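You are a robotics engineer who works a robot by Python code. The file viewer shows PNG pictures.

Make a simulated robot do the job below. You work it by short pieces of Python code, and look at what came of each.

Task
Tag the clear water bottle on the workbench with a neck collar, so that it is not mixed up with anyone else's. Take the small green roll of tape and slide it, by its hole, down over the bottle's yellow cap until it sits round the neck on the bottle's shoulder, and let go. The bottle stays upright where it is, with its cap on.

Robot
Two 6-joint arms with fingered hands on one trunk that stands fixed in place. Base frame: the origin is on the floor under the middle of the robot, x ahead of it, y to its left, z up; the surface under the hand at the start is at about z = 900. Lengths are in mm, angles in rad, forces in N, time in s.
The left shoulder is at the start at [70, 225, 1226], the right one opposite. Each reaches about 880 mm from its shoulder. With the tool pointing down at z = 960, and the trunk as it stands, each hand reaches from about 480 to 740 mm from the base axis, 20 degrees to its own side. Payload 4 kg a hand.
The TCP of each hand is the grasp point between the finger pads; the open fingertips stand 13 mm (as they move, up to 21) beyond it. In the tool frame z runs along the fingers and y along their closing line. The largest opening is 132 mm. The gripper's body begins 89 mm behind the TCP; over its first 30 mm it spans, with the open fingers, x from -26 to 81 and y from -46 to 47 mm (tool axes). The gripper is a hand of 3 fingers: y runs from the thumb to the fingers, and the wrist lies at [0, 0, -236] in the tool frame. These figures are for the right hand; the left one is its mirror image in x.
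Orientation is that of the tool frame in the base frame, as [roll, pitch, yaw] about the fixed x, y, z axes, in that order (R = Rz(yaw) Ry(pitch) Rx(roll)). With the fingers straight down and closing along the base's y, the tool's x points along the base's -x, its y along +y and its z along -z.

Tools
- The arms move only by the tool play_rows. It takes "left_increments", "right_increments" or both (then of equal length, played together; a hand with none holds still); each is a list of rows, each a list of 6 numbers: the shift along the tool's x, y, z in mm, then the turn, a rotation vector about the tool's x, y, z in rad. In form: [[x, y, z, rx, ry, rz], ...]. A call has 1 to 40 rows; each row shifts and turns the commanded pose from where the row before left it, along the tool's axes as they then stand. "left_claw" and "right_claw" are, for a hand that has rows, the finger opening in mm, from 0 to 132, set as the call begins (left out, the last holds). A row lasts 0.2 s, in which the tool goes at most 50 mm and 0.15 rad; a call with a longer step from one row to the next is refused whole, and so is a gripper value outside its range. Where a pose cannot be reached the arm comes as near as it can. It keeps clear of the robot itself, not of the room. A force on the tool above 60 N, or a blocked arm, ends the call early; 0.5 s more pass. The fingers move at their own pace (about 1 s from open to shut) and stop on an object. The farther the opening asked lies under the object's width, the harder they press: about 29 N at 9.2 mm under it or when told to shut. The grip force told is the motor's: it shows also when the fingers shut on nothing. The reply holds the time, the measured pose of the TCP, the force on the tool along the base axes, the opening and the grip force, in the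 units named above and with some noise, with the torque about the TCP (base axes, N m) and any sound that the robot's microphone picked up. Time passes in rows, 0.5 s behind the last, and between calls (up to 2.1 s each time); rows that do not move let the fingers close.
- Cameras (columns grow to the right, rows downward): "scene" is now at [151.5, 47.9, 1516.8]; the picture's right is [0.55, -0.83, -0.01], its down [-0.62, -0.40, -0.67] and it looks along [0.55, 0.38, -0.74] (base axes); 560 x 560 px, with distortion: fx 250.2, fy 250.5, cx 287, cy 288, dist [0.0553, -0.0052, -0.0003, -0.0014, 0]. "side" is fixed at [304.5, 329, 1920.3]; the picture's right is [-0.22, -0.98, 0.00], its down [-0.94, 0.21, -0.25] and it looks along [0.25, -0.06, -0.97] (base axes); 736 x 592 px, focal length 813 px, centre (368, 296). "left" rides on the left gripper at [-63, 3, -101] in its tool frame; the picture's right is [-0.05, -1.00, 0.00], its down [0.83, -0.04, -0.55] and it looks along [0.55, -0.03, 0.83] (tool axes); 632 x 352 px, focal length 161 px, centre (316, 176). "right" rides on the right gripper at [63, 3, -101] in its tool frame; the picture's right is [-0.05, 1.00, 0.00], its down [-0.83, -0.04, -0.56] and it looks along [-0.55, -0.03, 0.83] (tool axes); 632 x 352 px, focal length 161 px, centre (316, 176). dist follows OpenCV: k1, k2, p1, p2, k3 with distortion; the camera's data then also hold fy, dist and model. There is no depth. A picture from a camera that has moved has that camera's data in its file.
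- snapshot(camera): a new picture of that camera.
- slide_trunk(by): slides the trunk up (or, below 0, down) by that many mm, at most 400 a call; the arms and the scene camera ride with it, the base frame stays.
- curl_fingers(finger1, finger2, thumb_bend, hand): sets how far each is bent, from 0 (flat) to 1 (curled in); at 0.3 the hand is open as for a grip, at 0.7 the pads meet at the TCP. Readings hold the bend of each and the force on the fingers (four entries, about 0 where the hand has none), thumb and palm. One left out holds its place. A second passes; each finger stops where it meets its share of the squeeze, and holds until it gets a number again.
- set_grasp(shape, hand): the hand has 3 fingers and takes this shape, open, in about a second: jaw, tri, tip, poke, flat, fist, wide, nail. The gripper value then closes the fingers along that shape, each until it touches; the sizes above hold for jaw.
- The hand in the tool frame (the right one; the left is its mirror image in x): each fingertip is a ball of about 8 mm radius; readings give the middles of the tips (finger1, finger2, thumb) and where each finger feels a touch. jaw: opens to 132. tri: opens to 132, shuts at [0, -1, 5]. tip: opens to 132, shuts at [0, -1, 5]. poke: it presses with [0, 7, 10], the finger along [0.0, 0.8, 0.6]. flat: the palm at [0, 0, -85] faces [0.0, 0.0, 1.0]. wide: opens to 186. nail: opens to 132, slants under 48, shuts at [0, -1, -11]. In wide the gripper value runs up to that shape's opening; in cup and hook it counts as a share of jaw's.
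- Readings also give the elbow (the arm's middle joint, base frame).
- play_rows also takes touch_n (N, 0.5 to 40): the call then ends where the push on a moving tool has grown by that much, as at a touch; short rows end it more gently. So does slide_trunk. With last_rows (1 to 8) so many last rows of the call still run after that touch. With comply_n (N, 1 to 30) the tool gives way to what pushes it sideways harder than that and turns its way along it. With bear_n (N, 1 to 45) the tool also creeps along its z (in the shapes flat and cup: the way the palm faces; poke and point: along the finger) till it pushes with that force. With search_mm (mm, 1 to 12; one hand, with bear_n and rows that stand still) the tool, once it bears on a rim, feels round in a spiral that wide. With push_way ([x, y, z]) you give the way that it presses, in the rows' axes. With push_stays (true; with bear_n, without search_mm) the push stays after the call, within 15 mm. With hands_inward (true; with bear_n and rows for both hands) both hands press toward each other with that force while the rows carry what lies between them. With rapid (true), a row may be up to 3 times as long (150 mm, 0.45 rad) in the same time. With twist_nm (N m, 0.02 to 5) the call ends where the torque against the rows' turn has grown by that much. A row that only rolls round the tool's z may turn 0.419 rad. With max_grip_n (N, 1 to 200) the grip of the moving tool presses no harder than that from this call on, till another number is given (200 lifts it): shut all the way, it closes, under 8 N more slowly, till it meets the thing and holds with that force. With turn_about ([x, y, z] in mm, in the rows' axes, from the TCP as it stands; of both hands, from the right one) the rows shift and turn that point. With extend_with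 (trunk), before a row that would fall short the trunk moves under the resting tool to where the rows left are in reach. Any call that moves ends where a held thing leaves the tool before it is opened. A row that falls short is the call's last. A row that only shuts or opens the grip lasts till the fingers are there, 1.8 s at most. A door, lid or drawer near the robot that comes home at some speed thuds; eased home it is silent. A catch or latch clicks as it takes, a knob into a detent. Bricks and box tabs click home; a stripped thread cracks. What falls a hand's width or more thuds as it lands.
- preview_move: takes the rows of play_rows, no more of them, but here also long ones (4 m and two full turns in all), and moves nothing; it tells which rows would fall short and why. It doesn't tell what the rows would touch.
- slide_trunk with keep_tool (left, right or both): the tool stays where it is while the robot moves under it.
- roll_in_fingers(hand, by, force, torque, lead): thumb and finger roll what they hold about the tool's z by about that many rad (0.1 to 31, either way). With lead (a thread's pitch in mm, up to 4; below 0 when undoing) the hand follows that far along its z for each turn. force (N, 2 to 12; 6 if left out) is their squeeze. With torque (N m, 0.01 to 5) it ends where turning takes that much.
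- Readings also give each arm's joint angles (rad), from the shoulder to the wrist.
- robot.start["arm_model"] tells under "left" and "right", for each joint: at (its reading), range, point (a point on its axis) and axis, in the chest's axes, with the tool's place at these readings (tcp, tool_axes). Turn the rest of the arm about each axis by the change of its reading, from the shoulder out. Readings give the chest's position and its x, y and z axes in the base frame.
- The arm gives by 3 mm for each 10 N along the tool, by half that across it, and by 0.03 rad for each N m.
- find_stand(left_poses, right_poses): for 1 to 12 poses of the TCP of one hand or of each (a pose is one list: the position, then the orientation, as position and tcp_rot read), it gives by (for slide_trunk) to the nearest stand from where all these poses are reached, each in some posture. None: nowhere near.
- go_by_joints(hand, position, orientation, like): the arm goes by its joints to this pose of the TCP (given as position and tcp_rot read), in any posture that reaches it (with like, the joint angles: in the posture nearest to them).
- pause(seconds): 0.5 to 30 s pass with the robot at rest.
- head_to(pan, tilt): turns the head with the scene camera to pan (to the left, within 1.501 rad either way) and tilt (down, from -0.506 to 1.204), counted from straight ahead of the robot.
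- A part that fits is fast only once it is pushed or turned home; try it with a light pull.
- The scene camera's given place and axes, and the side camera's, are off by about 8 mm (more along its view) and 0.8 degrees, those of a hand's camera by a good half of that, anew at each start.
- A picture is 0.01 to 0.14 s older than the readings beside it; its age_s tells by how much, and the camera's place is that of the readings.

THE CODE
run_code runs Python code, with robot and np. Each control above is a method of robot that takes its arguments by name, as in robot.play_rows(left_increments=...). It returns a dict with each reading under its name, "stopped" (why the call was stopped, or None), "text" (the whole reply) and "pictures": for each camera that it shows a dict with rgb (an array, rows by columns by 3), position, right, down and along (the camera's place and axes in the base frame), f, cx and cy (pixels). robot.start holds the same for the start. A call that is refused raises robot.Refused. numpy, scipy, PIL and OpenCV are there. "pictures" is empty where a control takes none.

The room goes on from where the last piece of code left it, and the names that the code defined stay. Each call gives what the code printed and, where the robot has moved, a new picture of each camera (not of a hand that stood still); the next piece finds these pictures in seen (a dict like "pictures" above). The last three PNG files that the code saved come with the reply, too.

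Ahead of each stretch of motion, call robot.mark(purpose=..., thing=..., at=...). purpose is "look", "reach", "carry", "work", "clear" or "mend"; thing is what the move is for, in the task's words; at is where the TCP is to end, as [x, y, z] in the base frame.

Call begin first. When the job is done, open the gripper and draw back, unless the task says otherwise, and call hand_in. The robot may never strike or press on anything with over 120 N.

Request:
begin()

```text
The code runs in /workdir/runs/start0.
clock: 0.0
left_position: [547.3, 223.8, 1201.3]
left_tcp_rot: [3.141, -0.001, 3.141]
left_ft_force: [0.2, 0.2, -0.1]
left_moment: [0.01, 0.01, -0.03]
left_grip_width: 131.8
left_finger_force: 0.0
left_shape: jaw
left_bend: [0.3, 0.3, 0.3]
left_finger forces: [0.0, 0.0, 0.0, 0.0, 0.0, 0.0]
left_fingertips: [[-11.2, 74.2, 4.3], [12.4, 74.1, 5.0], [0.0, -74.8, 3.9]]
left_joint angles: [2.791, 0.0, 0.0, 1.538, 0.0, -1.236, 1.571]
left_elbow: [209.0, 223.3, 1517.2]
right_position: [632.5, 5.1, 1205.4]
right_tcp_rot: [-3.115, -0.074, 3.128]
right_ft_force: [0.7, 1.7, 0.4]
right_moment: [0.0, 0.02, 0.02]
right_grip_width: 131.8
right_finger_force: 0.1
right_shape: jaw
right_bend: [0.3, 0.3, 0.3]
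right_finger forces: [0.1, 0.1, 0.1, 0.0, 0.0, 0.0]
right_fingertips: [[11.7, 74.0, 5.5], [-12.5, 74.1, 5.9], [-0.6, -75.1, 4.1]]
right_joint angles: [2.005, -0.379, 0.0, 0.084, 0.159, -1.951, -1.162]
right_elbow: [357.2, -107.5, 1326.9]
trunk travel left (down, up): [-759.0, 81.0]
chest position: [23.0, 0.1, 1226.6]
chest axes: [[0.9998, -0.0001, -0.0192], [0.0001, 1.0, 0.0], [0.0192, 0.0, 0.9998]]
head pan, tilt: [0.585, 0.82]
at 0 s; pictures: scene, right, left, side
```

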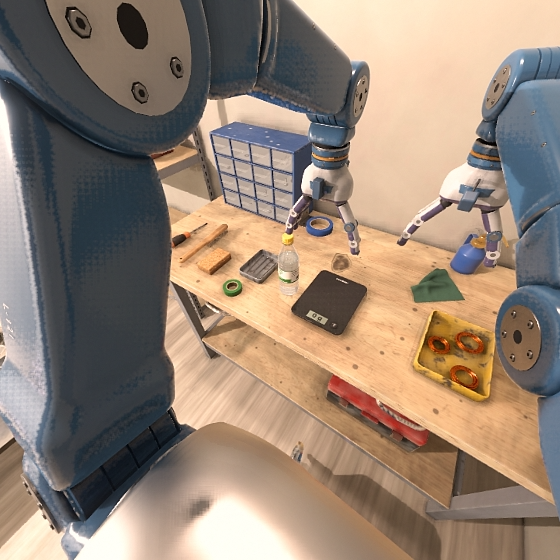

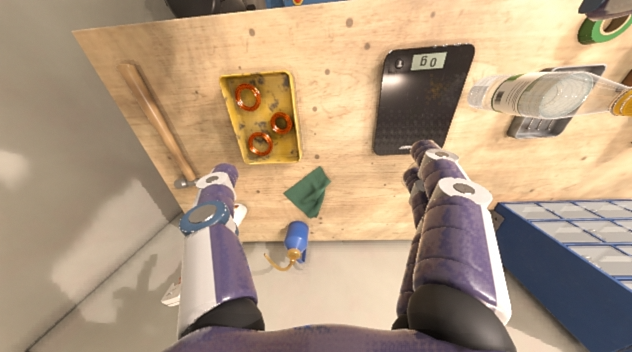

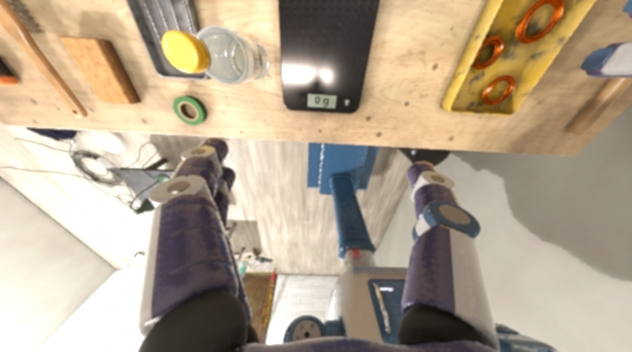

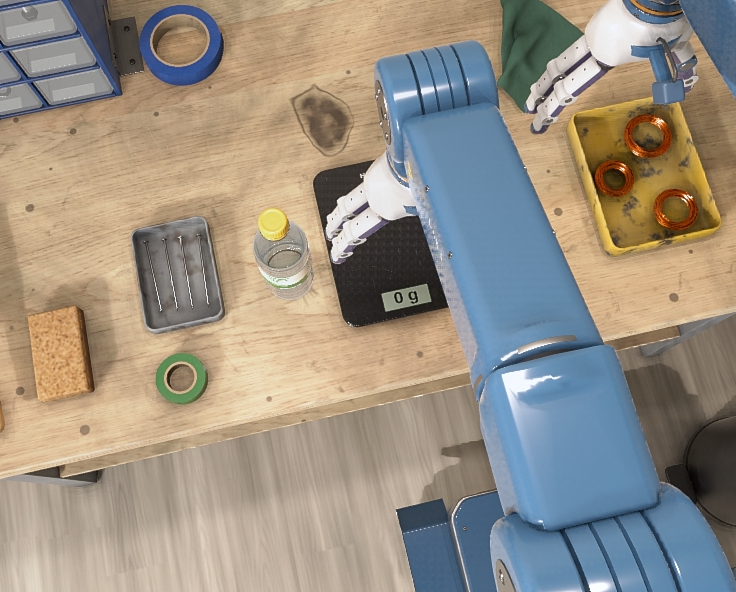

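```python
import numpy as np, cv2
from PIL import Image
S=robot.start
print([k for k in S.keys()])
for c,p in S['pictures'].items():
    print(c,{k:(v if k!='rgb' else v.shape) for k,v in p.items()})
print(S['arm_model'])
def crop(p,x0,y0,x1,y1,s,name):
    im=Image.fromarray(p['rgb']).crop((x0,y0,x1,y1)).resize(((x1-x0)*s,(y1-y0)*s),Image.BICUBIC); im.save(name)
P=S['pictures']
crop(P['side'],140,190,340,420,5,'a.png')
crop(P['scene'],205,220,325,310,8,'b.png')
crop(P['left'],140,10,290,140,7,'c.png')
```

```text
['stopped', 'text', 'clock', 'left_position', 'left_tcp_rot', 'left_ft_force', 'left_moment', 'left_grip_width', 'left_finger_force', 'left_shape', 'left_bend', 'left_finger forces', 'left_fingertips', 'left_joint angles', 'left_elbow', 'right_position', 'right_tcp_rot', 'right_ft_force', 'right_moment', 'right_grip_width', 'right_finger_force', 'right_shape', 'right_bend', 'right_finger forces', 'right_fingertips', 'right_joint angles', 'right_elbow', 'trunk travel left (down, up)', 'chest position', 'chest axes', 'head pan, tilt', 'pictures', 'arm_model']
scene {'position': array([ 151.5,   47.9, 1516.8]), 'right': array([ 0.5512, -0.8343, -0.0105]), 'down': array([-0.6235, -0.4035, -0.6696]), 'along': array([ 0.5544,  0.3757, -0.7426]), 'f': 250.2, 'cx': 287.0, 'cy': 288.0, 'fy': 250.5, 'dist': array([ 0.0553, -0.0052, -0.0003, -0.0014,  0.    ]), 'model': 'radial', 'age_s': 0.038, 'rgb': (560, 560, 3)}
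right {'position': array([ 578. ,   13.4, 1310.1]), 'right': array([ 0.0634,  0.9975, -0.0317]), 'down': array([ 0.8687, -0.0395,  0.4937]), 'along': array([ 0.4912, -0.0588, -0.869 ]), 'f': 160.6, 'cx': 316.0, 'cy': 176.0, 'age_s': 0.021, 'rgb': (352, 632, 3)}
left {'position': array([ 609.4,  228.1, 1302. ]), 'right': array([ 5.110e-02, -9.987e-01, -1.000e-04]), 'down': array([-0.8293, -0.0425,  0.5573]), 'along': array([-0.5565, -0.0283, -0.8303]), 'f': 160.6, 'cx': 316.0, 'cy': 176.0, 'age_s': 0.04, 'rgb': (352, 632, 3)}
side {'position': array([ 304.5,  329. , 1920.3]), 'right': array([-0.2178, -0.976 ,  0.    ]), 'down': array([-0.9443,  0.2107, -0.2528]), 'along': array([ 0.2468, -0.0551, -0.9675]), 'f': 813.3, 'cx': 368.0, 'cy': 296.0, 'age_s': 0.074, 'rgb': (592, 736, 3)}
{'left': {'at': [2.79113, 0.0, 0.0, 1.53711, 0.0, -1.23639, 1.5708], 'range': [[-1.15192, 2.96706], [-0.40143, 2.56563], [0.0, 0.0], [0.03491, 2.51327], [-2.86234, 2.86234], [-2.00713, 2.00713], [-3.00197, 3.00197]], 'point': [[46.5, 154.9, 1.3], [46.5, 224.9, 1.3], [77.9, 224.9, 92.9], [179.7, 224.9, 296.6], [285.6, 224.9, 295.5], [492.0, 224.9, 232.3], [494.0, 224.9, 177.3]], 'axis': [[0.0, -1.0, 0.0], [-0.9457, 0.0, 0.3252], [0.0, 0.0, 0.0], [0.0, 1.0, 0.0001], [-0.9561, 0.0, 0.2931], [0.0, -1.0, -0.0001], [-0.037, -0.0001, 0.9993]], 'slides': [False, False, False, False, False, False, False], 'tcp': [500.7, 225.0, -3.9], 'tool_axes': [[-0.9993, 0.0, -0.037], [0.0, 1.0, 0.0001], [0.037, 0.0001, -0.9993]]}, 'right': {'at': [2.00486, -0.37856, 0.0, 0.08378, 0.15952, -1.95058, -1.16169], 'range': [[-1.15192, 2.96706], [-0.40143, 2.56563], [0.0, 0.0], [0.03491, 2.51327], [-2.86234, 2.86234], [-2.00713, 2.00713], [-3.00197, 3.00197]], 'point': [[46.5, -155.1, 1.3], [46.5, -225.1, 1.3], [127.3, -189.3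, 40.7], [329.0, -105.8, 105.6], [406.3, -67.5, 167.1], [593.9, 12.0, 238.4], [592.0, 10.5, 183.4]], 'axis': [[0.0, -1.0, 0.0], [0.4379, 0.0, -0.899], [0.0, 0.0, 0.0], [-0.3323, 0.9292, -0.1618], [0.8691, 0.3683, 0.3303], [0.3863, -0.9223, 0.012], [-0.0352, -0.0277, -0.999]], 'slides': [False, False, False, False, False, False, False], 'tcp': [585.6, 5.4, 2.2], 'tool_axes': [[-0.9993, 0.0132, 0.0349], [0.0122, 0.9995, -0.0282], [-0.0352, -0.0277, -0.999]]}}
at 0 s; pictures: a.png, b.png, c.png
```

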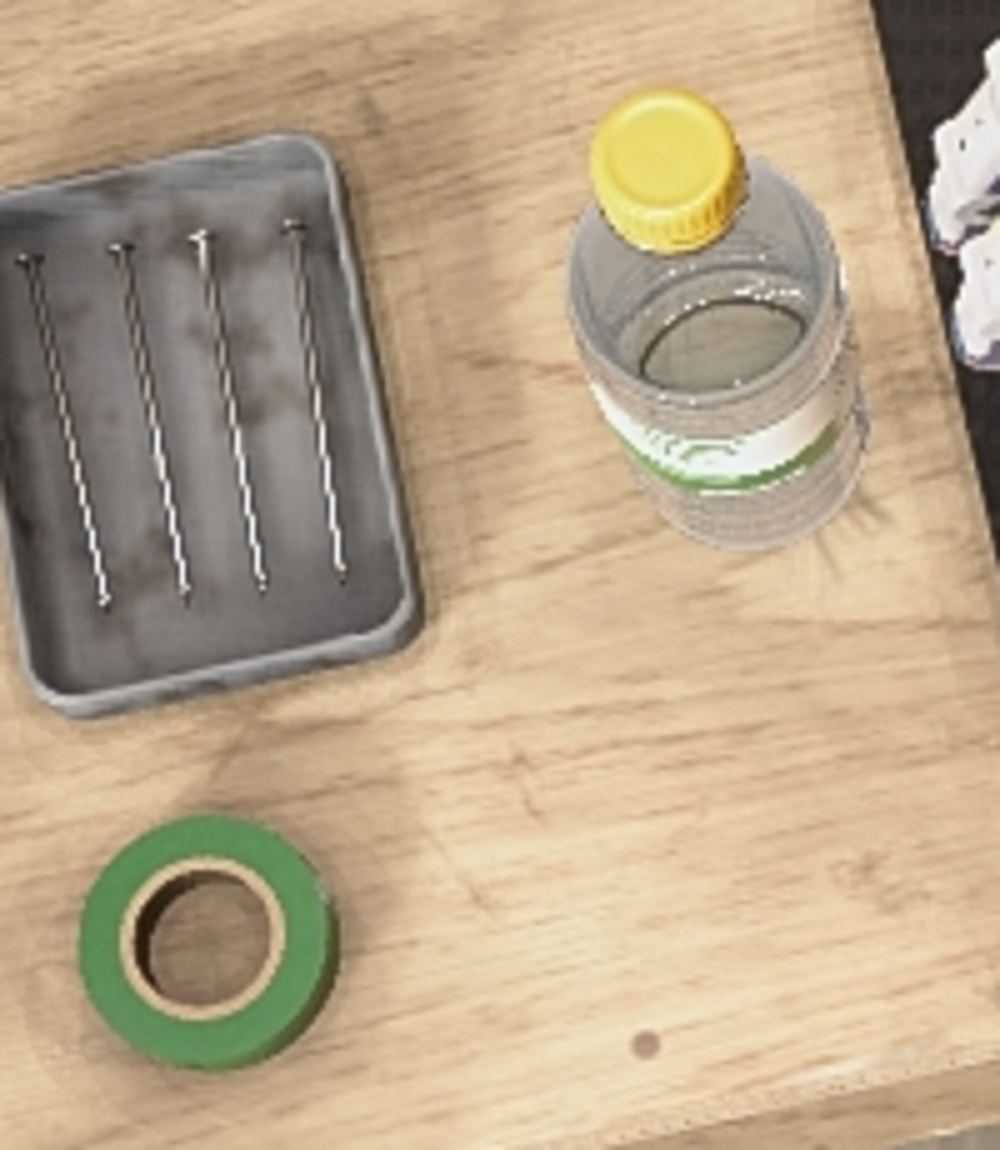

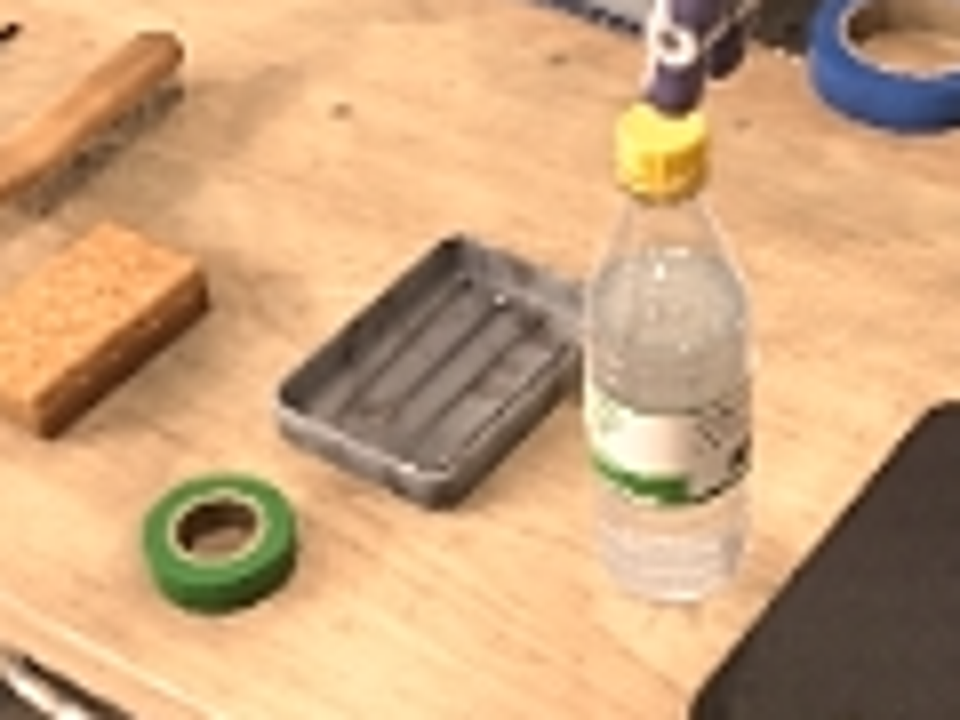

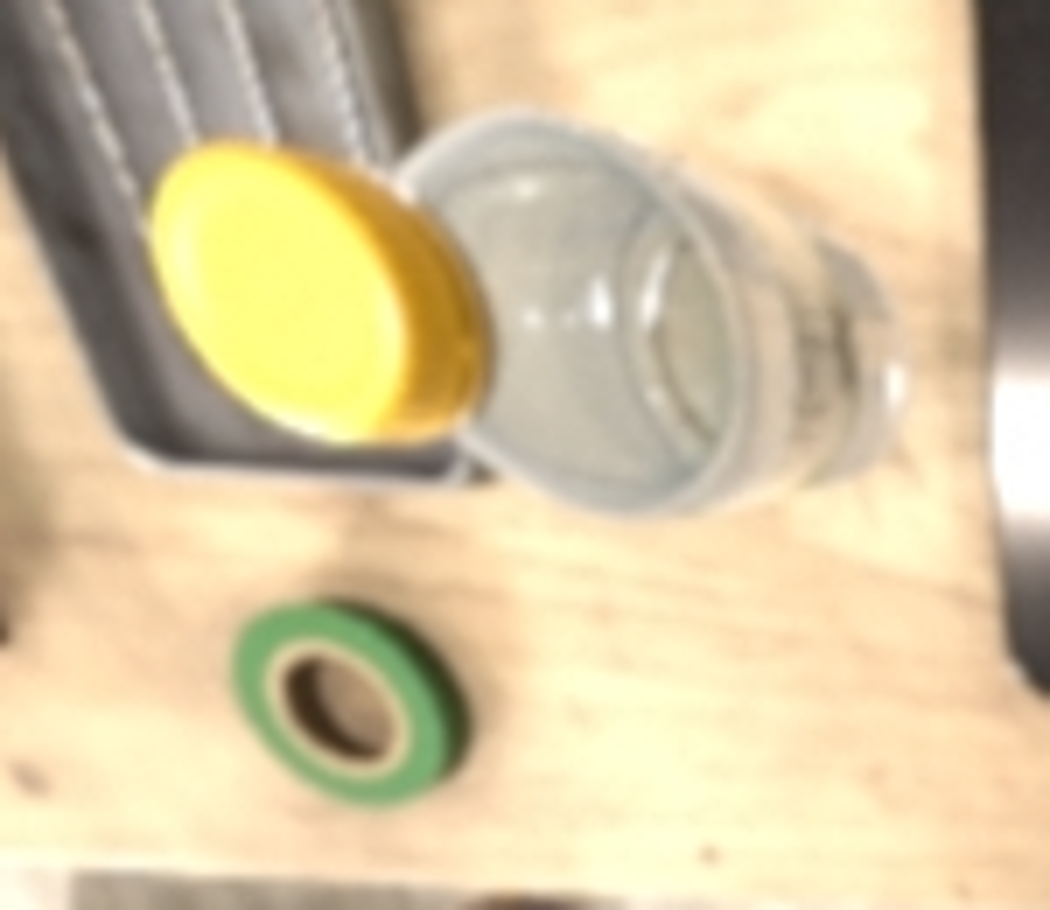

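```python
def ray(p,u,v):
    fy=p.get('fy',p['f'])
    if 'dist' in p:
        K=np.array([[p['f'],0,p['cx']],[0,fy,p['cy']],[0,0,1.]])
        x,y=cv2.undistortPoints(np.array([[[u,v]]],float),K,np.array(p['dist']))[0,0]
    else: x,y=(u-p['cx'])/p['f'],(v-p['cy'])/fy
    d=x*np.array(p['right'])+y*np.array(p['down'])+np.array(p['along'])
    return np.array(p['position'],float),d/np.linalg.norm(d)
def proj(p,X):
    X=np.atleast_2d(X)-p['position']
    c=np.stack([X@p['right'],X@p['down'],X@p['along']],1)
    fy=p.get('fy',p['f'])
    K=np.array([[p['f'],0,p['cx']],[0,fy,p['cy']],[0,0,1.]])
    return cv2.projectPoints(c,np.zeros(3),np.zeros(3),K,np.array(p.get('dist',np.zeros(5)),float))[0][:,0]
def tri(rs):
    A=np.zeros((3,3));b=np.zeros(3)
    for o,d in rs:
        M=np.eye(3)-np.outer(d,d);A+=M;b+=M@o
    X=np.linalg.solve(A,b)
    return X,[round(float(np.linalg.norm(np.cross(X-o,d))),1) for o,d in rs]
def atz(p,u,v,z):
    o,d=ray(p,u,v);return o+d*(z-o[2])/d[2]
cap={'side':(140+663/5-.5,190+153/5-.5),'scene':(205+662/8-.5,220+131/8-.5),'left':(140+282/7-.5,10+292/7-.5)}
roll={'side':(140+203/5-.5,190+938/5-.5),'scene':(205+219/8-.5,220+527/8-.5),'left':(140+340/7-.5,10+706/7-.5)}
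for n,t in(('cap',cap),('roll',roll)):
    print(n,tri([ray(P[c],*t[c]) for c in t]))
    for a,b in(('side','scene'),('side','left'),('scene','left')):
        print('  ',a,b,tri([ray(P[c],*t[c]) for c in(a,b)]))
print(np.linalg.norm(atz(P['side'],140+78/5,190+938/5,918)-atz(P['side'],140+327/5,190+938/5,918)))
print(np.linalg.norm(atz(P['side'],140+135/5,190+938/5,918)-atz(P['side'],140+272/5,190+938/5,918)))
print(np.linalg.norm(atz(P['side'],140+589/5,190+160/5,1110)-atz(P['side'],140+745/5,190+160/5,1110)))
crop(P['right'],460,0,632,140,6,'a.png')
```

```text
cap (array([ 617.01087801,  362.04820085, 1104.43984193]), [2.0, 2.0, 0.9])
   side scene (array([ 617.82149073,  362.54979875, 1103.94489565]), [1.9, 1.9])
   side left (array([ 616.89458581,  363.74856902, 1101.33313129]), [0.5, 0.5])
   scene left (array([ 616.28163941,  359.44898427, 1106.93696242]), [0.1, 0.1])
roll (array([514.24538387, 520.85748782, 906.45313474]), [4.4, 5.4, 1.4])
   side scene (array([516.69956007, 522.88101771, 901.35844774]), [4.6, 4.6])
   side left (array([512.20226088, 524.92473758, 902.31669907]), [0.5, 0.5])
   scene left (array([514.67558198, 514.44003428, 912.50406643]), [2.0, 2.0])
61.81435726370898
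34.01030901657882
32.911768647596176
at 0 s; pictures: a.png
```

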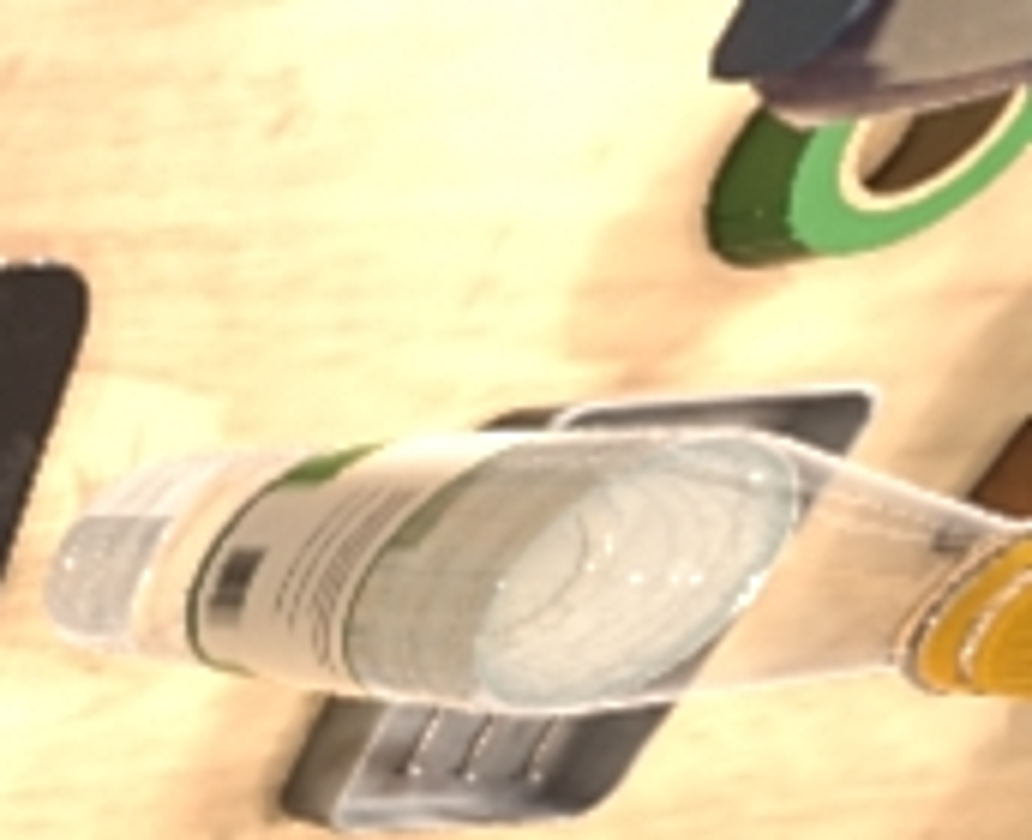

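```python
from scipy.spatial.transform import Rotation as Ro
def pose(r,h='left'):
    return np.array(r[h+'_position'],float),Ro.from_euler('xyz',r[h+'_tcp_rot']).as_matrix()
RD=np.diag([-1.,1,-1])
def bez(pts,t):
    pts=[np.array(p,float) for p in pts]
    while len(pts)>1: pts=[a*(1-t)+b*t for a,b in zip(pts[:-1],pts[1:])]
    return pts[0]
def path_rows(ctrl,R0,R1,n,ramp=0.3):
    ts=np.linspace(0,1,400);C=np.array([bez(ctrl,t) for t in ts])
    s=np.r_[0,np.cumsum(np.linalg.norm(np.diff(C,axis=0),axis=1))]
    u=(np.arange(n)+.5)/n
    v=np.minimum(1,np.minimum(u,1-u)/ramp) if n>2 else np.ones(n)
    f=np.r_[0,np.cumsum(v)]/v.sum()
    pts=np.stack([np.interp(f*s[-1],s,C[:,k]) for k in range(3)],1)
    rv=Ro.from_matrix(R0.T@R1).as_rotvec()
    Rs=[R0@Ro.from_rotvec(rv*x).as_matrix() for x in f]
    rows=[[float(x) for x in np.r_[Rs[i].T@(pts[i+1]-pts[i]),Ro.from_matrix(Rs[i].T@Rs[i+1]).as_rotvec()]] for i in range(n)]
    return rows,pts
p0,R0=pose(S)
rows,pts=path_rows([p0,[514,521,1215],[514,521,990]],R0,RD,14)
print(pts.round(0)); print(max(np.linalg.norm(r[:3]) for r in rows))
print(robot.preview_move(left_increments=rows+[[0,0,80,0,0,0],[0,0,-230,0,0,0],[-103,-159,0,0,0,0],[0,0,60,0,0,0]])['text'])
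```

```text
[[ 547.  224. 1201.]
 [ 547.  229. 1202.]
 [ 545.  244. 1202.]
 [ 542.  270. 1202.]
 [ 538.  305. 1200.]
 [ 533.  348. 1194.]
 [ 529.  389. 1184.]
 [ 524.  428. 1167.]
 [ 520.  463. 1142.]
 [ 517.  491. 1109.]
 [ 515.  509. 1071.]
 [ 514.  518. 1036.]
 [ 514.  520. 1010.]
 [ 514.  521.  995.]
 [ 514.  521.  990.]]
43.012382901588
every row is in reach
left fingertips at the last pose, as now bent (base frame): [[626.0, 437.0, 1075.0], [602.0, 437.0, 1075.0], [614.0, 288.0, 1076.0]]
at 0 s; pictures: scene, side
```

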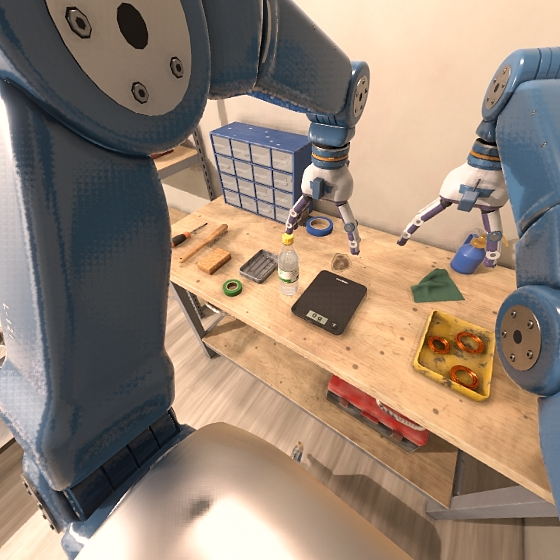

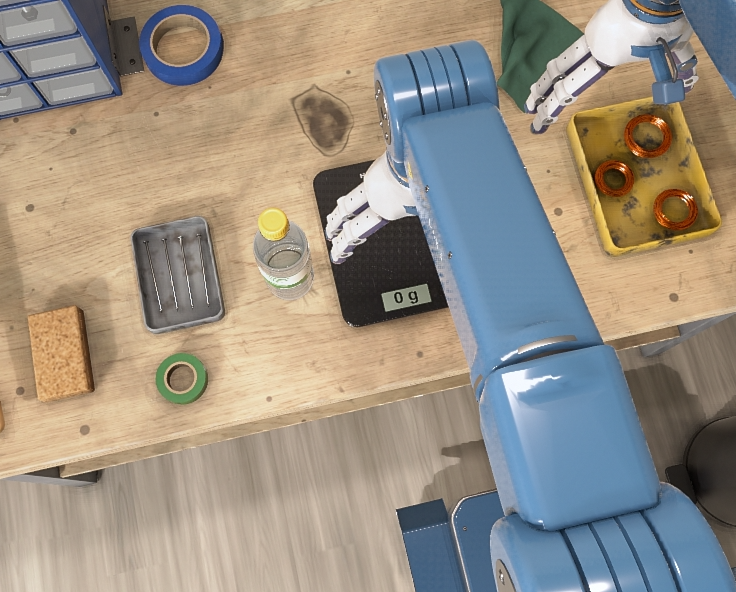

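```python
def snaps(c,n=4):
    L=[robot.snapshot(camera=c)['pictures'][c] for _ in range(n)]
    p=dict(L[-1]); p['rgb']=np.mean([q['rgb'].astype(float) for q in L],0).round().astype(np.uint8)
    for k in('position','right','down','along'): p[k]=np.mean([q[k] for q in L],0)
    return p
L0=snaps('left'); SD0=snaps('side'); SC0=snaps('scene'); RT0=snaps('right')
robot.mark(purpose='reach',thing='small green roll of tape',at=[514,521,990])
r=robot.play_rows(left_increments=rows,left_claw=90)
print(r['text'])
L1=snaps('left'); r1=r
crop(L1,216,0,416,220,5,'a.png')
```

```text
clock: 4.2
left_position: [510.2, 522.0, 990.2]
left_tcp_rot: [-3.138, 0.002, 3.141]
left_ft_force: [-0.4, -0.8, 0.4]
left_moment: [0.01, -0.01, 0.01]
left_grip_width: 87.3
left_finger_force: 0.1
left_shape: jaw
left_bend: [0.43, 0.43, 0.44]
left_finger forces: [0.1, 0.0, 0.1, 0.0, 0.1, 0.1]
left_fingertips: [[-12.3, 52.8, 4.5], [12.0, 53.4, 5.0], [-0.2, -54.5, 4.0]]
left_joint angles: [2.567, 0.901, 0.0, 1.484, -0.853, -1.033, 1.489]
left_elbow: [203.2, 476.4, 1375.4]
right_position: [619.8, -2.0, 1205.4]
right_tcp_rot: [-3.092, -0.12, 3.116]
right_ft_force: [0.6, -0.3, -0.5]
right_moment: [0.01, 0.01, -0.01]
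right_grip_width: 131.8
right_finger_force: 0.0
right_shape: jaw
right_bend: [0.3, 0.3, 0.3]
right_finger forces: [0.1, 0.0, 0.1, 0.0, 0.0, 0.0]
right_fingertips: [[11.7, 74.0, 5.5], [-12.5, 74.1, 5.9], [-0.6, -75.1, 4.1]]
right_joint angles: [1.972, -0.374, 0.0, 0.016, 0.15, -2.039, -1.15]
right_elbow: [359.0, -104.5, 1317.0]
left joints allow a turn about the tool's z of: [4.363, -1.571]
trunk travel left (down, up): [-757.0, 83.0]
chest position: [24.0, 0.7, 1224.3]
chest axes: [[0.9998, -0.0001, -0.0192], [0.0001, 1.0, -0.0001], [0.0192, 0.0001, 0.9998]]
head pan, tilt: [0.585, 0.82]
at 4 s; pictures: scene, right, left, side, a.png
```

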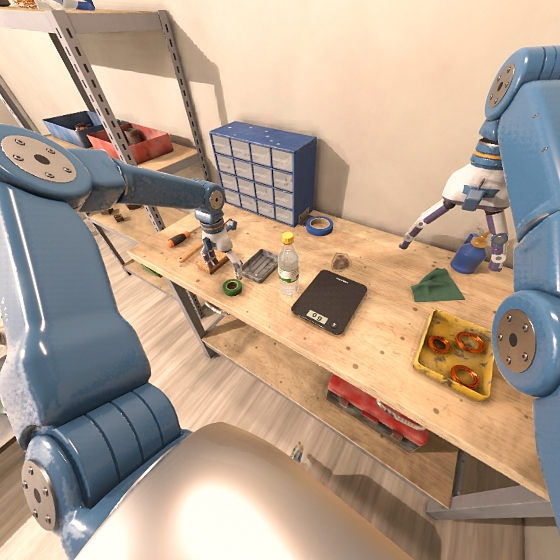

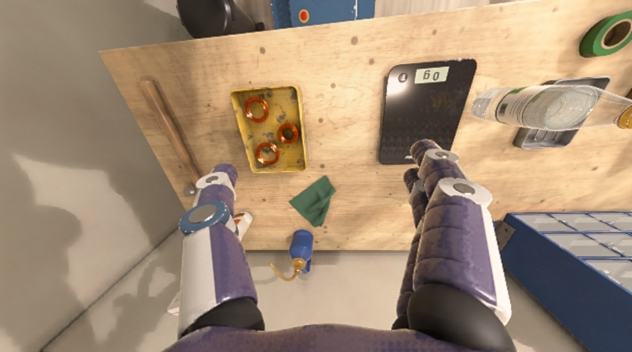

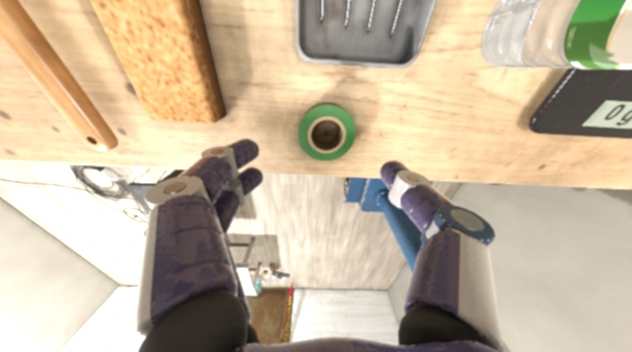

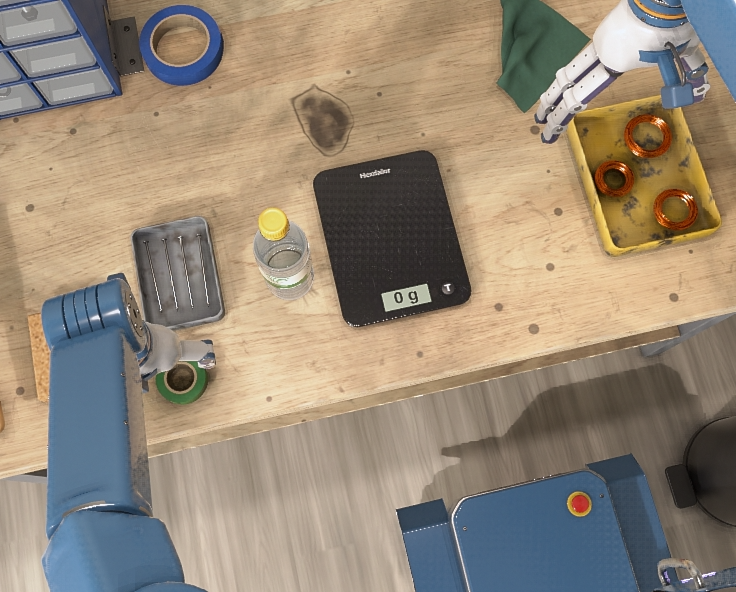

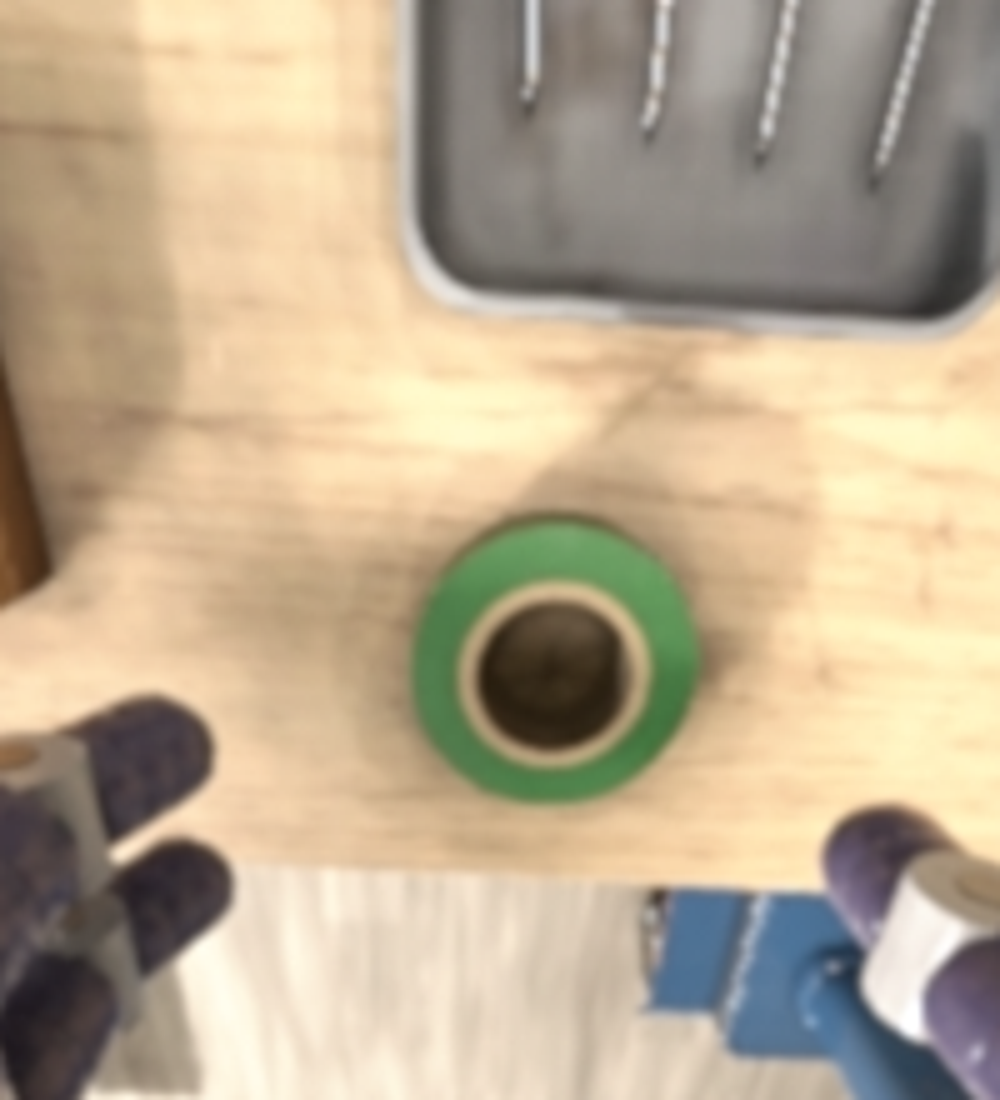

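```python
from scipy.ndimage import map_coordinates, gaussian_filter1d
from scipy.optimize import least_squares
def circ(C,rad,n=72,N=None):
    a=np.linspace(0,2*np.pi,n,endpoint=False)
    X=np.stack([np.cos(a),np.sin(a),0*a],1)*rad
    if N is not None: X=X@N.T
    return np.array(C)+X
def edges(p,feat,uv,sign,w=3.0):
    t=np.roll(uv,-1,0)-np.roll(uv,1,0);nn=np.stack([t[:,1],-t[:,0]],1);nn/=np.linalg.norm(nn,axis=1)[:,None]
    if np.mean(np.sum(nn*(uv-uv.mean(0)),1))<0: nn=-nn
    s=np.arange(-w,w+.01,.1);out=[];st=[]
    for q,m in zip(uv,nn):
        pp=q+s[:,None]*m
        f=map_coordinates(feat,[pp[:,1],pp[:,0]],order=3,mode='nearest')
        g=gaussian_filter1d(np.gradient(f,s),4)*sign
        i=np.argmax(g);out.append(pp[i]);st.append(g[i] if 0<i<len(s)-1 else 0)
    return np.array(out),np.array(st)
def fitplane(p,E,z):
    X=np.array([atz(p,u,v,z) for u,v in E])[:,:2]
    f=lambda q:np.linalg.norm(X-q[:2],axis=1)-q[2]
    s=least_squares(f,np.r_[X.mean(0),20],loss='soft_l1',f_scale=.3)
    return s.x,np.std(f(s.x))
def F(p,kind):
    a=p['rgb'].astype(float)
    if kind=='r':return a[...,0]
    if kind=='lum':return a.mean(2)
    if kind=='b':return a[...,2]
    if kind=='g':return a[...,1]
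def track(p,uv0,z,rad,kind,sign,w=3,it=3):
    C=atz(p,*uv0,z)
    for i in range(it):
        E,st=edges(p,F(p,kind),proj(p,circ(C,rad)),sign,w if i==0 else min(w,1.6))
        E=E[st>0.3*np.median(st)]
        q,sd=fitplane(p,E,z);C=np.r_[q[:2],z];rad=q[2]
    return E,C,rad,sd
EE={}
for nm,p,uv in(('L0',L0,roll['left']),('L1',L1,(216+554/5-.5,674/5-.5)),('SD',SD0,roll['side'])):
    for lab,rad,kind,sg in(('core',20.5,'r',-1),('hole',17,'r',1),('out',31,'r',1)):
        E,C,rr,sd=track(p,uv,910,rad,kind,sg,w=2)
        EE[nm,lab]=E
        print(nm,lab,C.round(1),round(rr,2),round(sd,2),len(E))
print(L1['position'],L1['right'],L1['down'],L1['along'])
p1,R1=pose(r1)
tips=np.array(r1['left_fingertips'])@R1.T+p1
print(proj(L1,tips))
im=cv2.resize(L1['rgb'][100:220,200:440],None,fx=5,fy=5,interpolation=cv2.INTER_CUBIC)
for t in tips:
    d=t-L1['position'];d/=np.linalg.norm(d);a=np.cross(d,[0,0,1]);a/=np.linalg.norm(a)
    for u,v in proj(L1,circ(t,8,36,np.stack([a,np.cross(d,a),d],1))): cv2.circle(im,(int((u-200+.5)*5),int((v-100+.5)*5)),1,(255,0,0),-1)
for k in('core','hole','out'):
    for u,v in EE['L1',k]: cv2.circle(im,(int((u-200+.5)*5),int((v-100+.5)*5)),1,(0,0,255),-1)
Image.fromarray(im).save('a.png')
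```

```text
L0 core [512.  519.9 910. ] 22.27 0.41 72
L0 hole [512.4 519.5 910. ] 15.88 0.38 68
L0 out [512.3 519.7 910. ] 31.43 0.36 46
L1 core [510.9 509.7 910. ] 21.91 0.09 72
L1 hole [511.1 509.7 910. ] 17.54 0.13 72
L1 out [511.4 509.8 910. ] 32.61 0.33 53
SD core [511. 524. 910.] 20.57 0.19 72
SD hole [511.  523.9 910. ] 17.29 0.16 72
SD out [511.5 524.4 910. ] 30.75 0.57 55
[ 573.7  525.4 1088.5] [ 0.0522 -0.9986  0.0034] [-0.8308 -0.0416  0.5551] [-0.5541 -0.0318 -0.8318]
[[241.24857383 152.13397282]
 [247.08253163 180.00376107]
 [387.40471523 173.81436484]]
at 4 s; pictures: a.png
```

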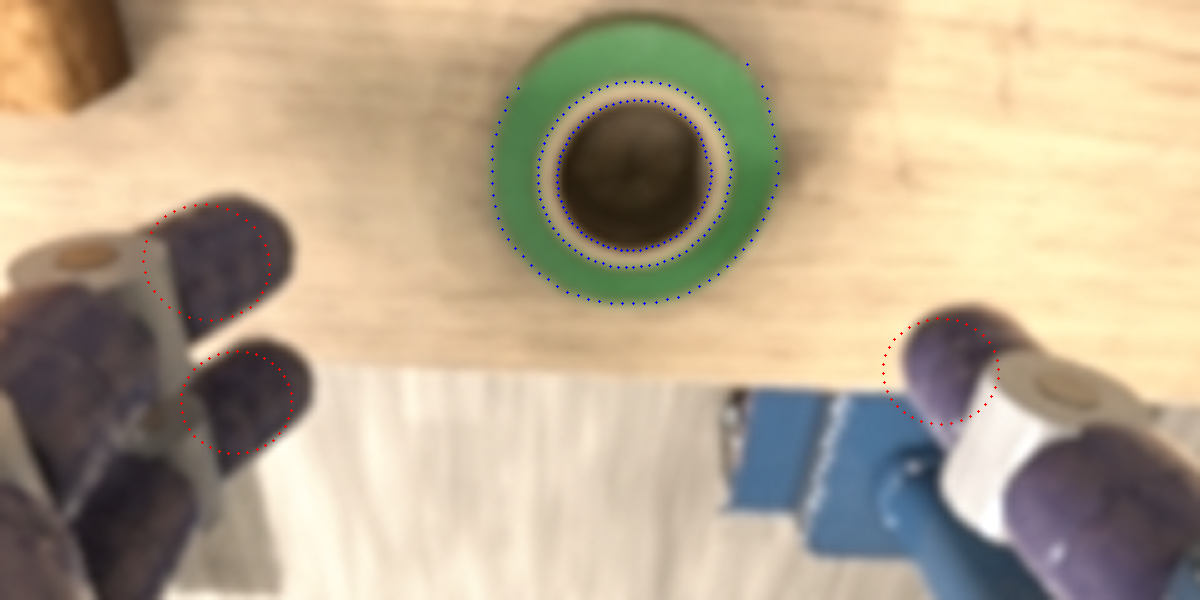

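```python
SD1=snaps('side')
def ortho(p,z,x0=430,x1=800,y0=100,y1=760,res=1.0):
    xs=np.arange(x1,x0,-res);ys=np.arange(y1,y0,-res)
    X,Y=np.meshgrid(xs,ys,indexing='ij')
    W=np.stack([X.ravel(),Y.ravel(),np.full(X.size,z)],1)
    uv=proj(p,W).astype(np.float32); uv[(W-p['position'])@p['along']<5]=-10
    uv=uv.reshape(X.shape+(2,))
    return cv2.remap(p['rgb'],uv[...,0],uv[...,1],cv2.INTER_CUBIC)
Image.fromarray(np.vstack([ortho(p,900) for p in(SD0,L0,L1)])).resize((990,1665)).save('a.png')
def tipedges(p,r,shift=(4,-2)):
    pp,RR=pose(r);out=[]
    for i,tl in enumerate(np.array(r['left_fingertips'])):
        t=RR@tl+pp;d=t-p['position'];d/=np.linalg.norm(d);a=np.cross(d,[0,0,1]);a/=np.linalg.norm(a)
        uv=proj(p,circ(t,8,48,np.stack([a,np.cross(d,a),d],1)))+shift
        c=uv.mean(0)
        E,st=edges(p,F(p,'lum'),uv,1,3)
        dirn=np.array([0.87,-0.5]) if i<2 else np.array([-0.75,-0.66])
        m=((uv-c)@dirn/np.linalg.norm(uv-c,axis=1)>0.25)&(st>5)
        out.append((tl,E[m]))
    return out
T1=tipedges(L1,r1)
im=cv2.resize(L1['rgb'][100:220,200:440],None,fx=5,fy=5,interpolation=cv2.INTER_CUBIC)
for tl,E in T1:
    for u,v in E: cv2.circle(im,(int((u-200+.5)*5),int((v-100+.5)*5)),1,(255,0,0),-1)
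Image.fromarray(im).save('b.png')
```

```text
at 4 s; pictures: a.png, b.png
```

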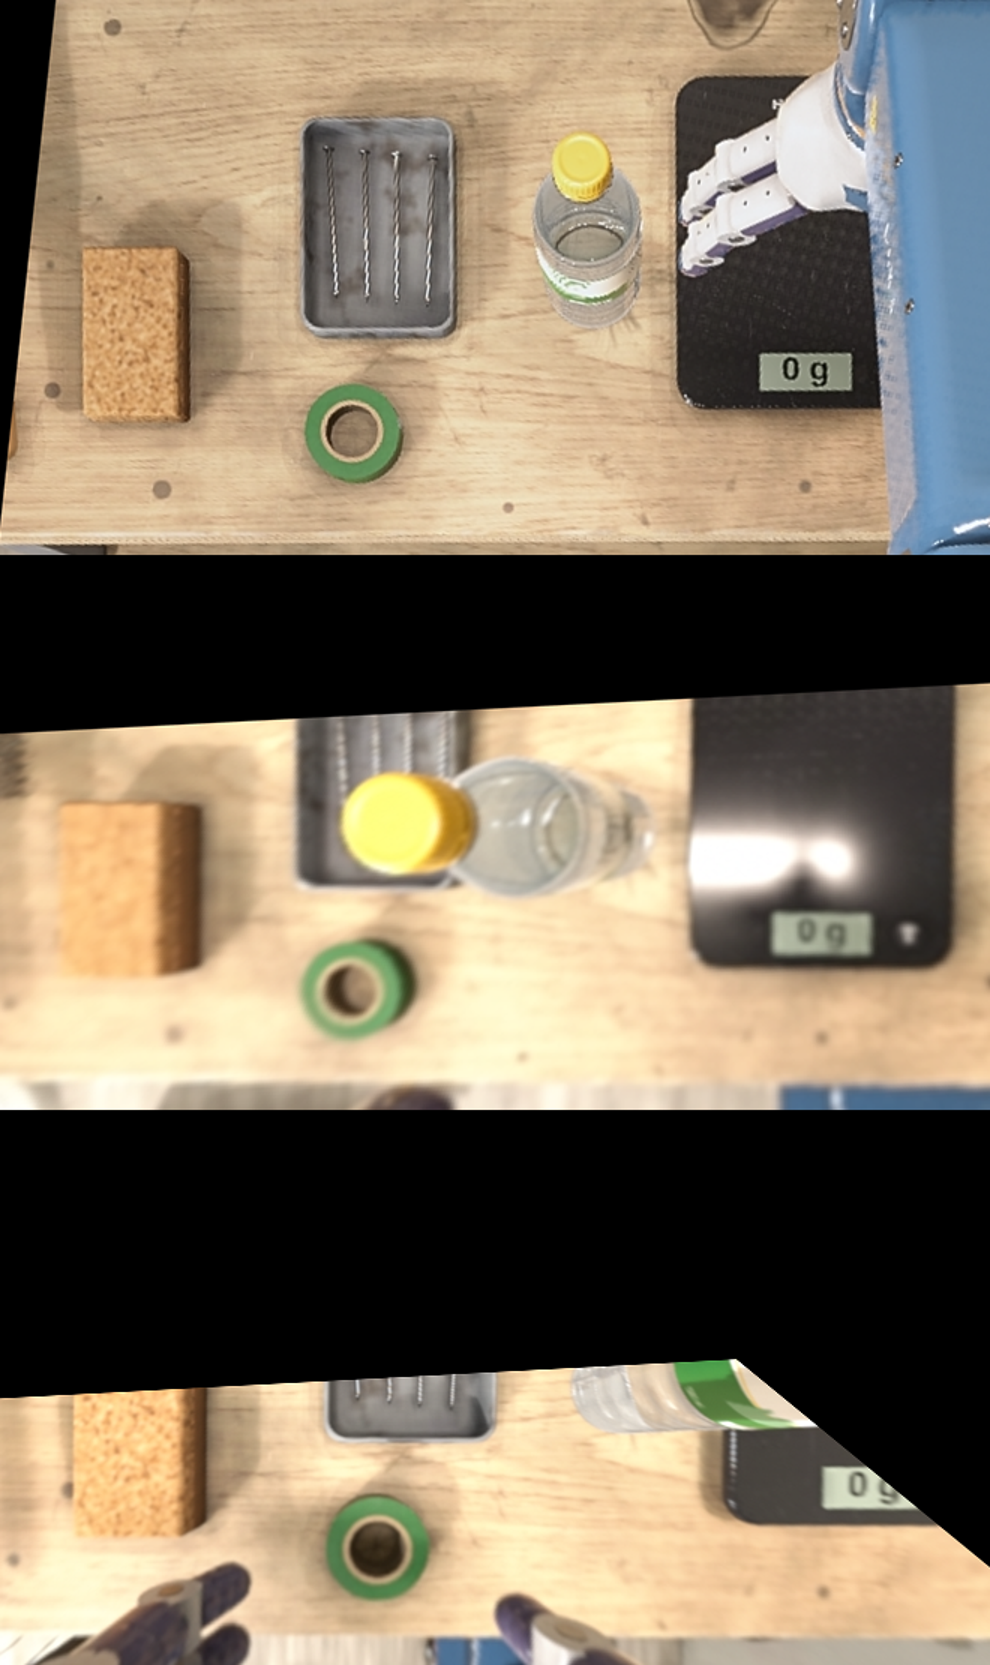

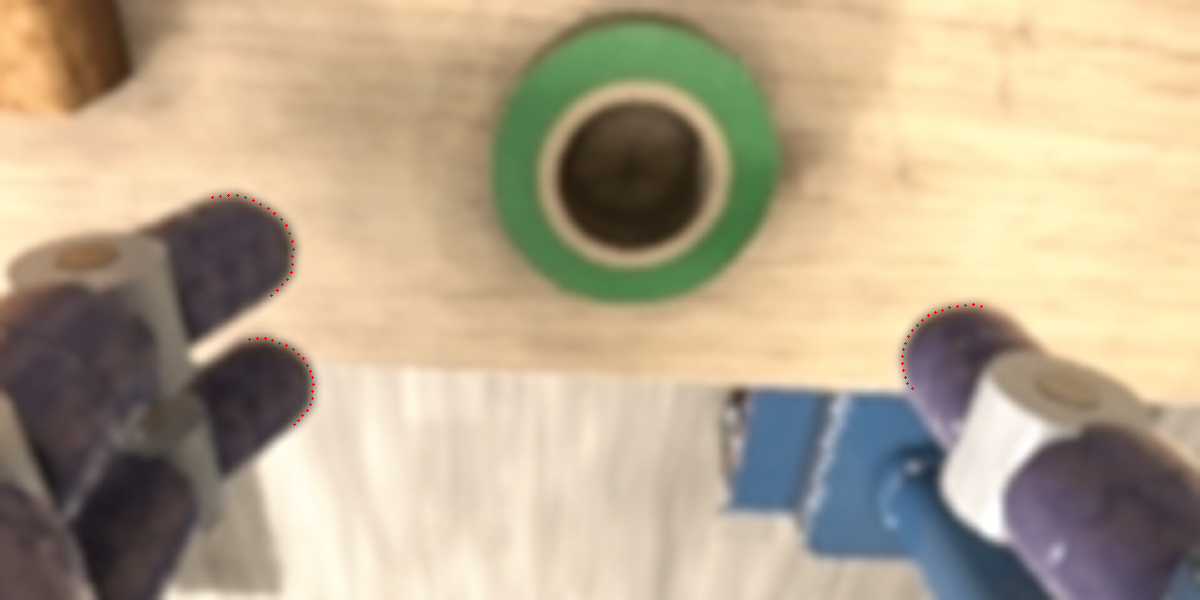

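```python
def spot(p,col,row,z=900):
    x=800-(row+.5)/1.5+.5;y=760-(col+.5)/1.5+.5
    for it in range(3):
        o=ortho(p,z,x-12,x+12.01,y-12,y+12.01,.5).astype(float).mean(2)
        n,m=o.shape;I,J=np.mgrid[:n,:m]
        def f(q): return (q[0]+q[1]*(I-24)+q[2]*(J-24)-q[3]*np.exp(-((I-q[4])**2+(J-q[5])**2)/2/q[6]**2)-o).ravel()
        q=least_squares(f,[o.mean(),0,0,40,24,24,5]).x
        x=x+12.01-q[4]*.5;y=y+12.01-q[5]*.5
    return proj(p,[x,y,z])[0]
V={'SD':SD0,'L0':L0,'L1':L1}
SP={('A','SD'):(162,489),('B','SD'):(508,508),('C','SD'):(805,486),('A','L0'):(174,1033-555),('B','L0'):(522,1057-555),('C','L0'):(821,1038-555),('C','L1'):(823,1591-1110),('E','L1'):(13,1560-1110),('E','L0'):(8,1003-555)}
SPo={k:spot(V[k[1]],*v) for k,v in SP.items()}
for k,v in SPo.items(): print(k,v.round(1),atz(V[k[1]],*v,900).round(1))
def adj(p,q):
    B=np.stack([p['right'],p['down'],p['along']],1)
    U,_,Vt=np.linalg.svd(B);B=U@Vt
    B2=B@Ro.from_rotvec(q[3:6]).as_matrix()
    o=dict(p);o['position']=p['position']+B@q[:3];o['right'],o['down'],o['along']=B2.T
    return o
def rays(p,E):
    E=np.atleast_2d(E)
    d=np.outer((E[:,0]-p['cx'])/p['f'],p['right'])+np.outer((E[:,1]-p['cy'])/p['f'],p['down'])+p['along']
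    return d/np.linalg.norm(d,axis=1)[:,None]
def circres(p,E,C,rad):
    d=rays(p,E);t=(C[2]-p['position'][2])/d[:,2];X=p['position']+d*t[:,None]
    return (np.linalg.norm(X[:,:2]-C[:2],axis=1)-rad)/(t*(d@p['along'])/p['f'])
def res(x,verbose=False):
    ql,qs,n0,n1=x[:6],x[6:12],x[12:18],x[18:24];zt=x[24];C=x[25:28];rc=x[28];sp=dict(zip('ABCE',x[29:37].reshape(4,2)));cp=x[37:40];rt=x[40];bl=x[41]
    W={'SD':adj(SD0,qs),'L0':adj(adj(L0,n0),ql),'L1':adj(adj(L1,n1),ql)}
    o=[ql/np.r_[[3]*3,[.006]*3],qs/np.r_[5,5,9,[.009]*3],n0/np.r_[[.4]*3,[.002]*3],n1/np.r_[[.4]*3,[.002]*3],[(rt-8)/.3,bl/.5]]
    for (a,c),uv in SPo.items(): o.append((proj(W[c],np.r_[sp[a],zt])[0]-uv)/.3)
    for c in W: o.append(circres(W[c],EE[c,'core'],C,rc+(bl*{'L0':2,'L1':1.1,'SD':0}[c]))/1.0)
    o.append((proj(W['SD'],cp)[0]-cap['side'])/.6);o.append((proj(W['L0'],cp)[0]-cap['left'])/.6)
    pl=adj(L1,ql)
    for tl,E in T1:
        d=rays(pl,E);t=R1@tl+p1-pl['position']
        o.append((np.linalg.norm(np.cross(d,t),axis=1)-rt)/1.5)
    if verbose: print([round(float(np.sqrt(np.mean(np.square(a)))),2) for a in o])
    return np.concatenate(o)
x0=np.r_[np.zeros(24),895,511,515,912,21,np.concatenate([atz(L0,*SPo[a,'L0'],900)[:2] for a in'ABCE']),617,362,1104,8,0]
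s=least_squares(res,x0,x_scale='jac');x=s.x;res(x,True)
sd=np.sqrt(np.diag(np.linalg.inv(s.jac.T@s.jac)))
np.set_printoptions(suppress=True,precision=3,linewidth=150)
print('ql',x[:6],sd[:6]);print('qs',x[6:12]);print('zt',x[24],sd[24],'roll',x[25:29],sd[25:29],'cap',x[37:40],sd[37:40],x[40:])
xBA=x
```

```text
('A', 'SD') [ 84.3 429.4] [474.2 652.5 900. ]
('B', 'SD') [268.7 398.5] [462.2 421.5 900. ]
('C', 'SD') [419.4 353.8] [476.3 223.6 900. ]
('A', 'L0') [143.8 120.9] [480.8 644.3 900. ]
('B', 'L0') [240.9 131.7] [465.7 412.2 900. ]
('C', 'L0') [319.5 130.7] [478.5 212.6 900. ]
('C', 'L1') [541.5 166.6] [478.9 211.5 900. ]
('E', 'L1') [122.  131.2] [500.4 751.1 900. ]
('E', 'L0') [ 91.1 109.3] [501.9 753.7 900. ]
[0.6, 0.53, 0.31, 0.22, 0.67, 0.18, 0.15, 0.11, 0.45, 0.3, 0.16, 0.05, 0.24, 0.45, 0.15, 0.24, 0.14, 0.09, 0.05, 0.18, 0.18, 0.11]
ql [-3.596  1.895 -0.631 -0.     0.003  0.   ] [0.436 0.61  0.992 0.004 0.002 0.003]
qs [ 0.737 -1.402 -4.016  0.003  0.008  0.007]
zt 902.608309533427 1.4275005923167334 roll [512.801 513.636 921.399  20.335] [0.842 0.592 1.244 0.15 ] cap [ 614.2    355.042 1119.072] [0.748 1.137 2.074] [7.956 0.466]
at 4 s; pictures: none, as the robot has not moved
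```

```python
tgt=np.array([512.8,513.8,918.5])
rows,pts=path_rows([p1,[tgt[0],tgt[1],965],tgt],R1,RD,6)
robot.mark(purpose='reach',thing='small green roll of tape',at=tgt.tolist())
r=robot.play_rows(left_increments=rows)
print(r['text'][:520])
L2=snaps('left'); r2=r
p2,R2=pose(r2)
pl=adj(L2,xBA[:6])
uv=proj(pl,xBA[25:28])[0]
for lab,rad,kind,sg in(('core',20.5,'r',-1),('hole',17.3,'r',1),('out',30.5,'r',1)):
    E,C,rr,sd=track(pl,uv,xBA[27],rad,kind,sg,w=3); EE['L2',lab]=E
    print(lab,C.round(1),round(rr,2),round(sd,2),len(E), R2.T@(C-p2))
crop(L2,216,90,416,250,5,'a.png')
```

```text
clock: 5.9
left_position: [514.2, 514.4, 918.6]
left_tcp_rot: [3.141, -0.005, 3.138]
left_ft_force: [-0.6, 0.7, -0.1]
left_moment: [0.01, 0.05, 0.0]
left_grip_width: 87.3
left_finger_force: 0.0
left_shape: jaw
left_bend: [0.43, 0.43, 0.44]
left_finger forces: [0.0, 0.0, 0.0, 0.1, 0.0, 0.0]
left_fingertips: [[-12.3, 52.8, 4.5], [12.0, 53.4, 5.0], [-0.2, -54.5, 4.0]]
left_joint angles: [2.363, 0.848, 0.0, 1.468, -0.778, -0.848, 1.464]
left_elbow: [240.7, 465.7, 1354.1]
right_position: [620.7, -2.5, 1203.8]
right_tcp_
core [512.  511.9 921.4] 20.67 0.07 72 [ 2.185 -2.515 -2.789]
hole [512.1 512.  921.4] 16.85 0.07 71 [ 2.088 -2.442 -2.79 ]
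out [512.5 512.1 921.4] 30.94 0.13 45 [ 1.741 -2.335 -2.792]
at 6 s; pictures: scene, left, side, a.png
```

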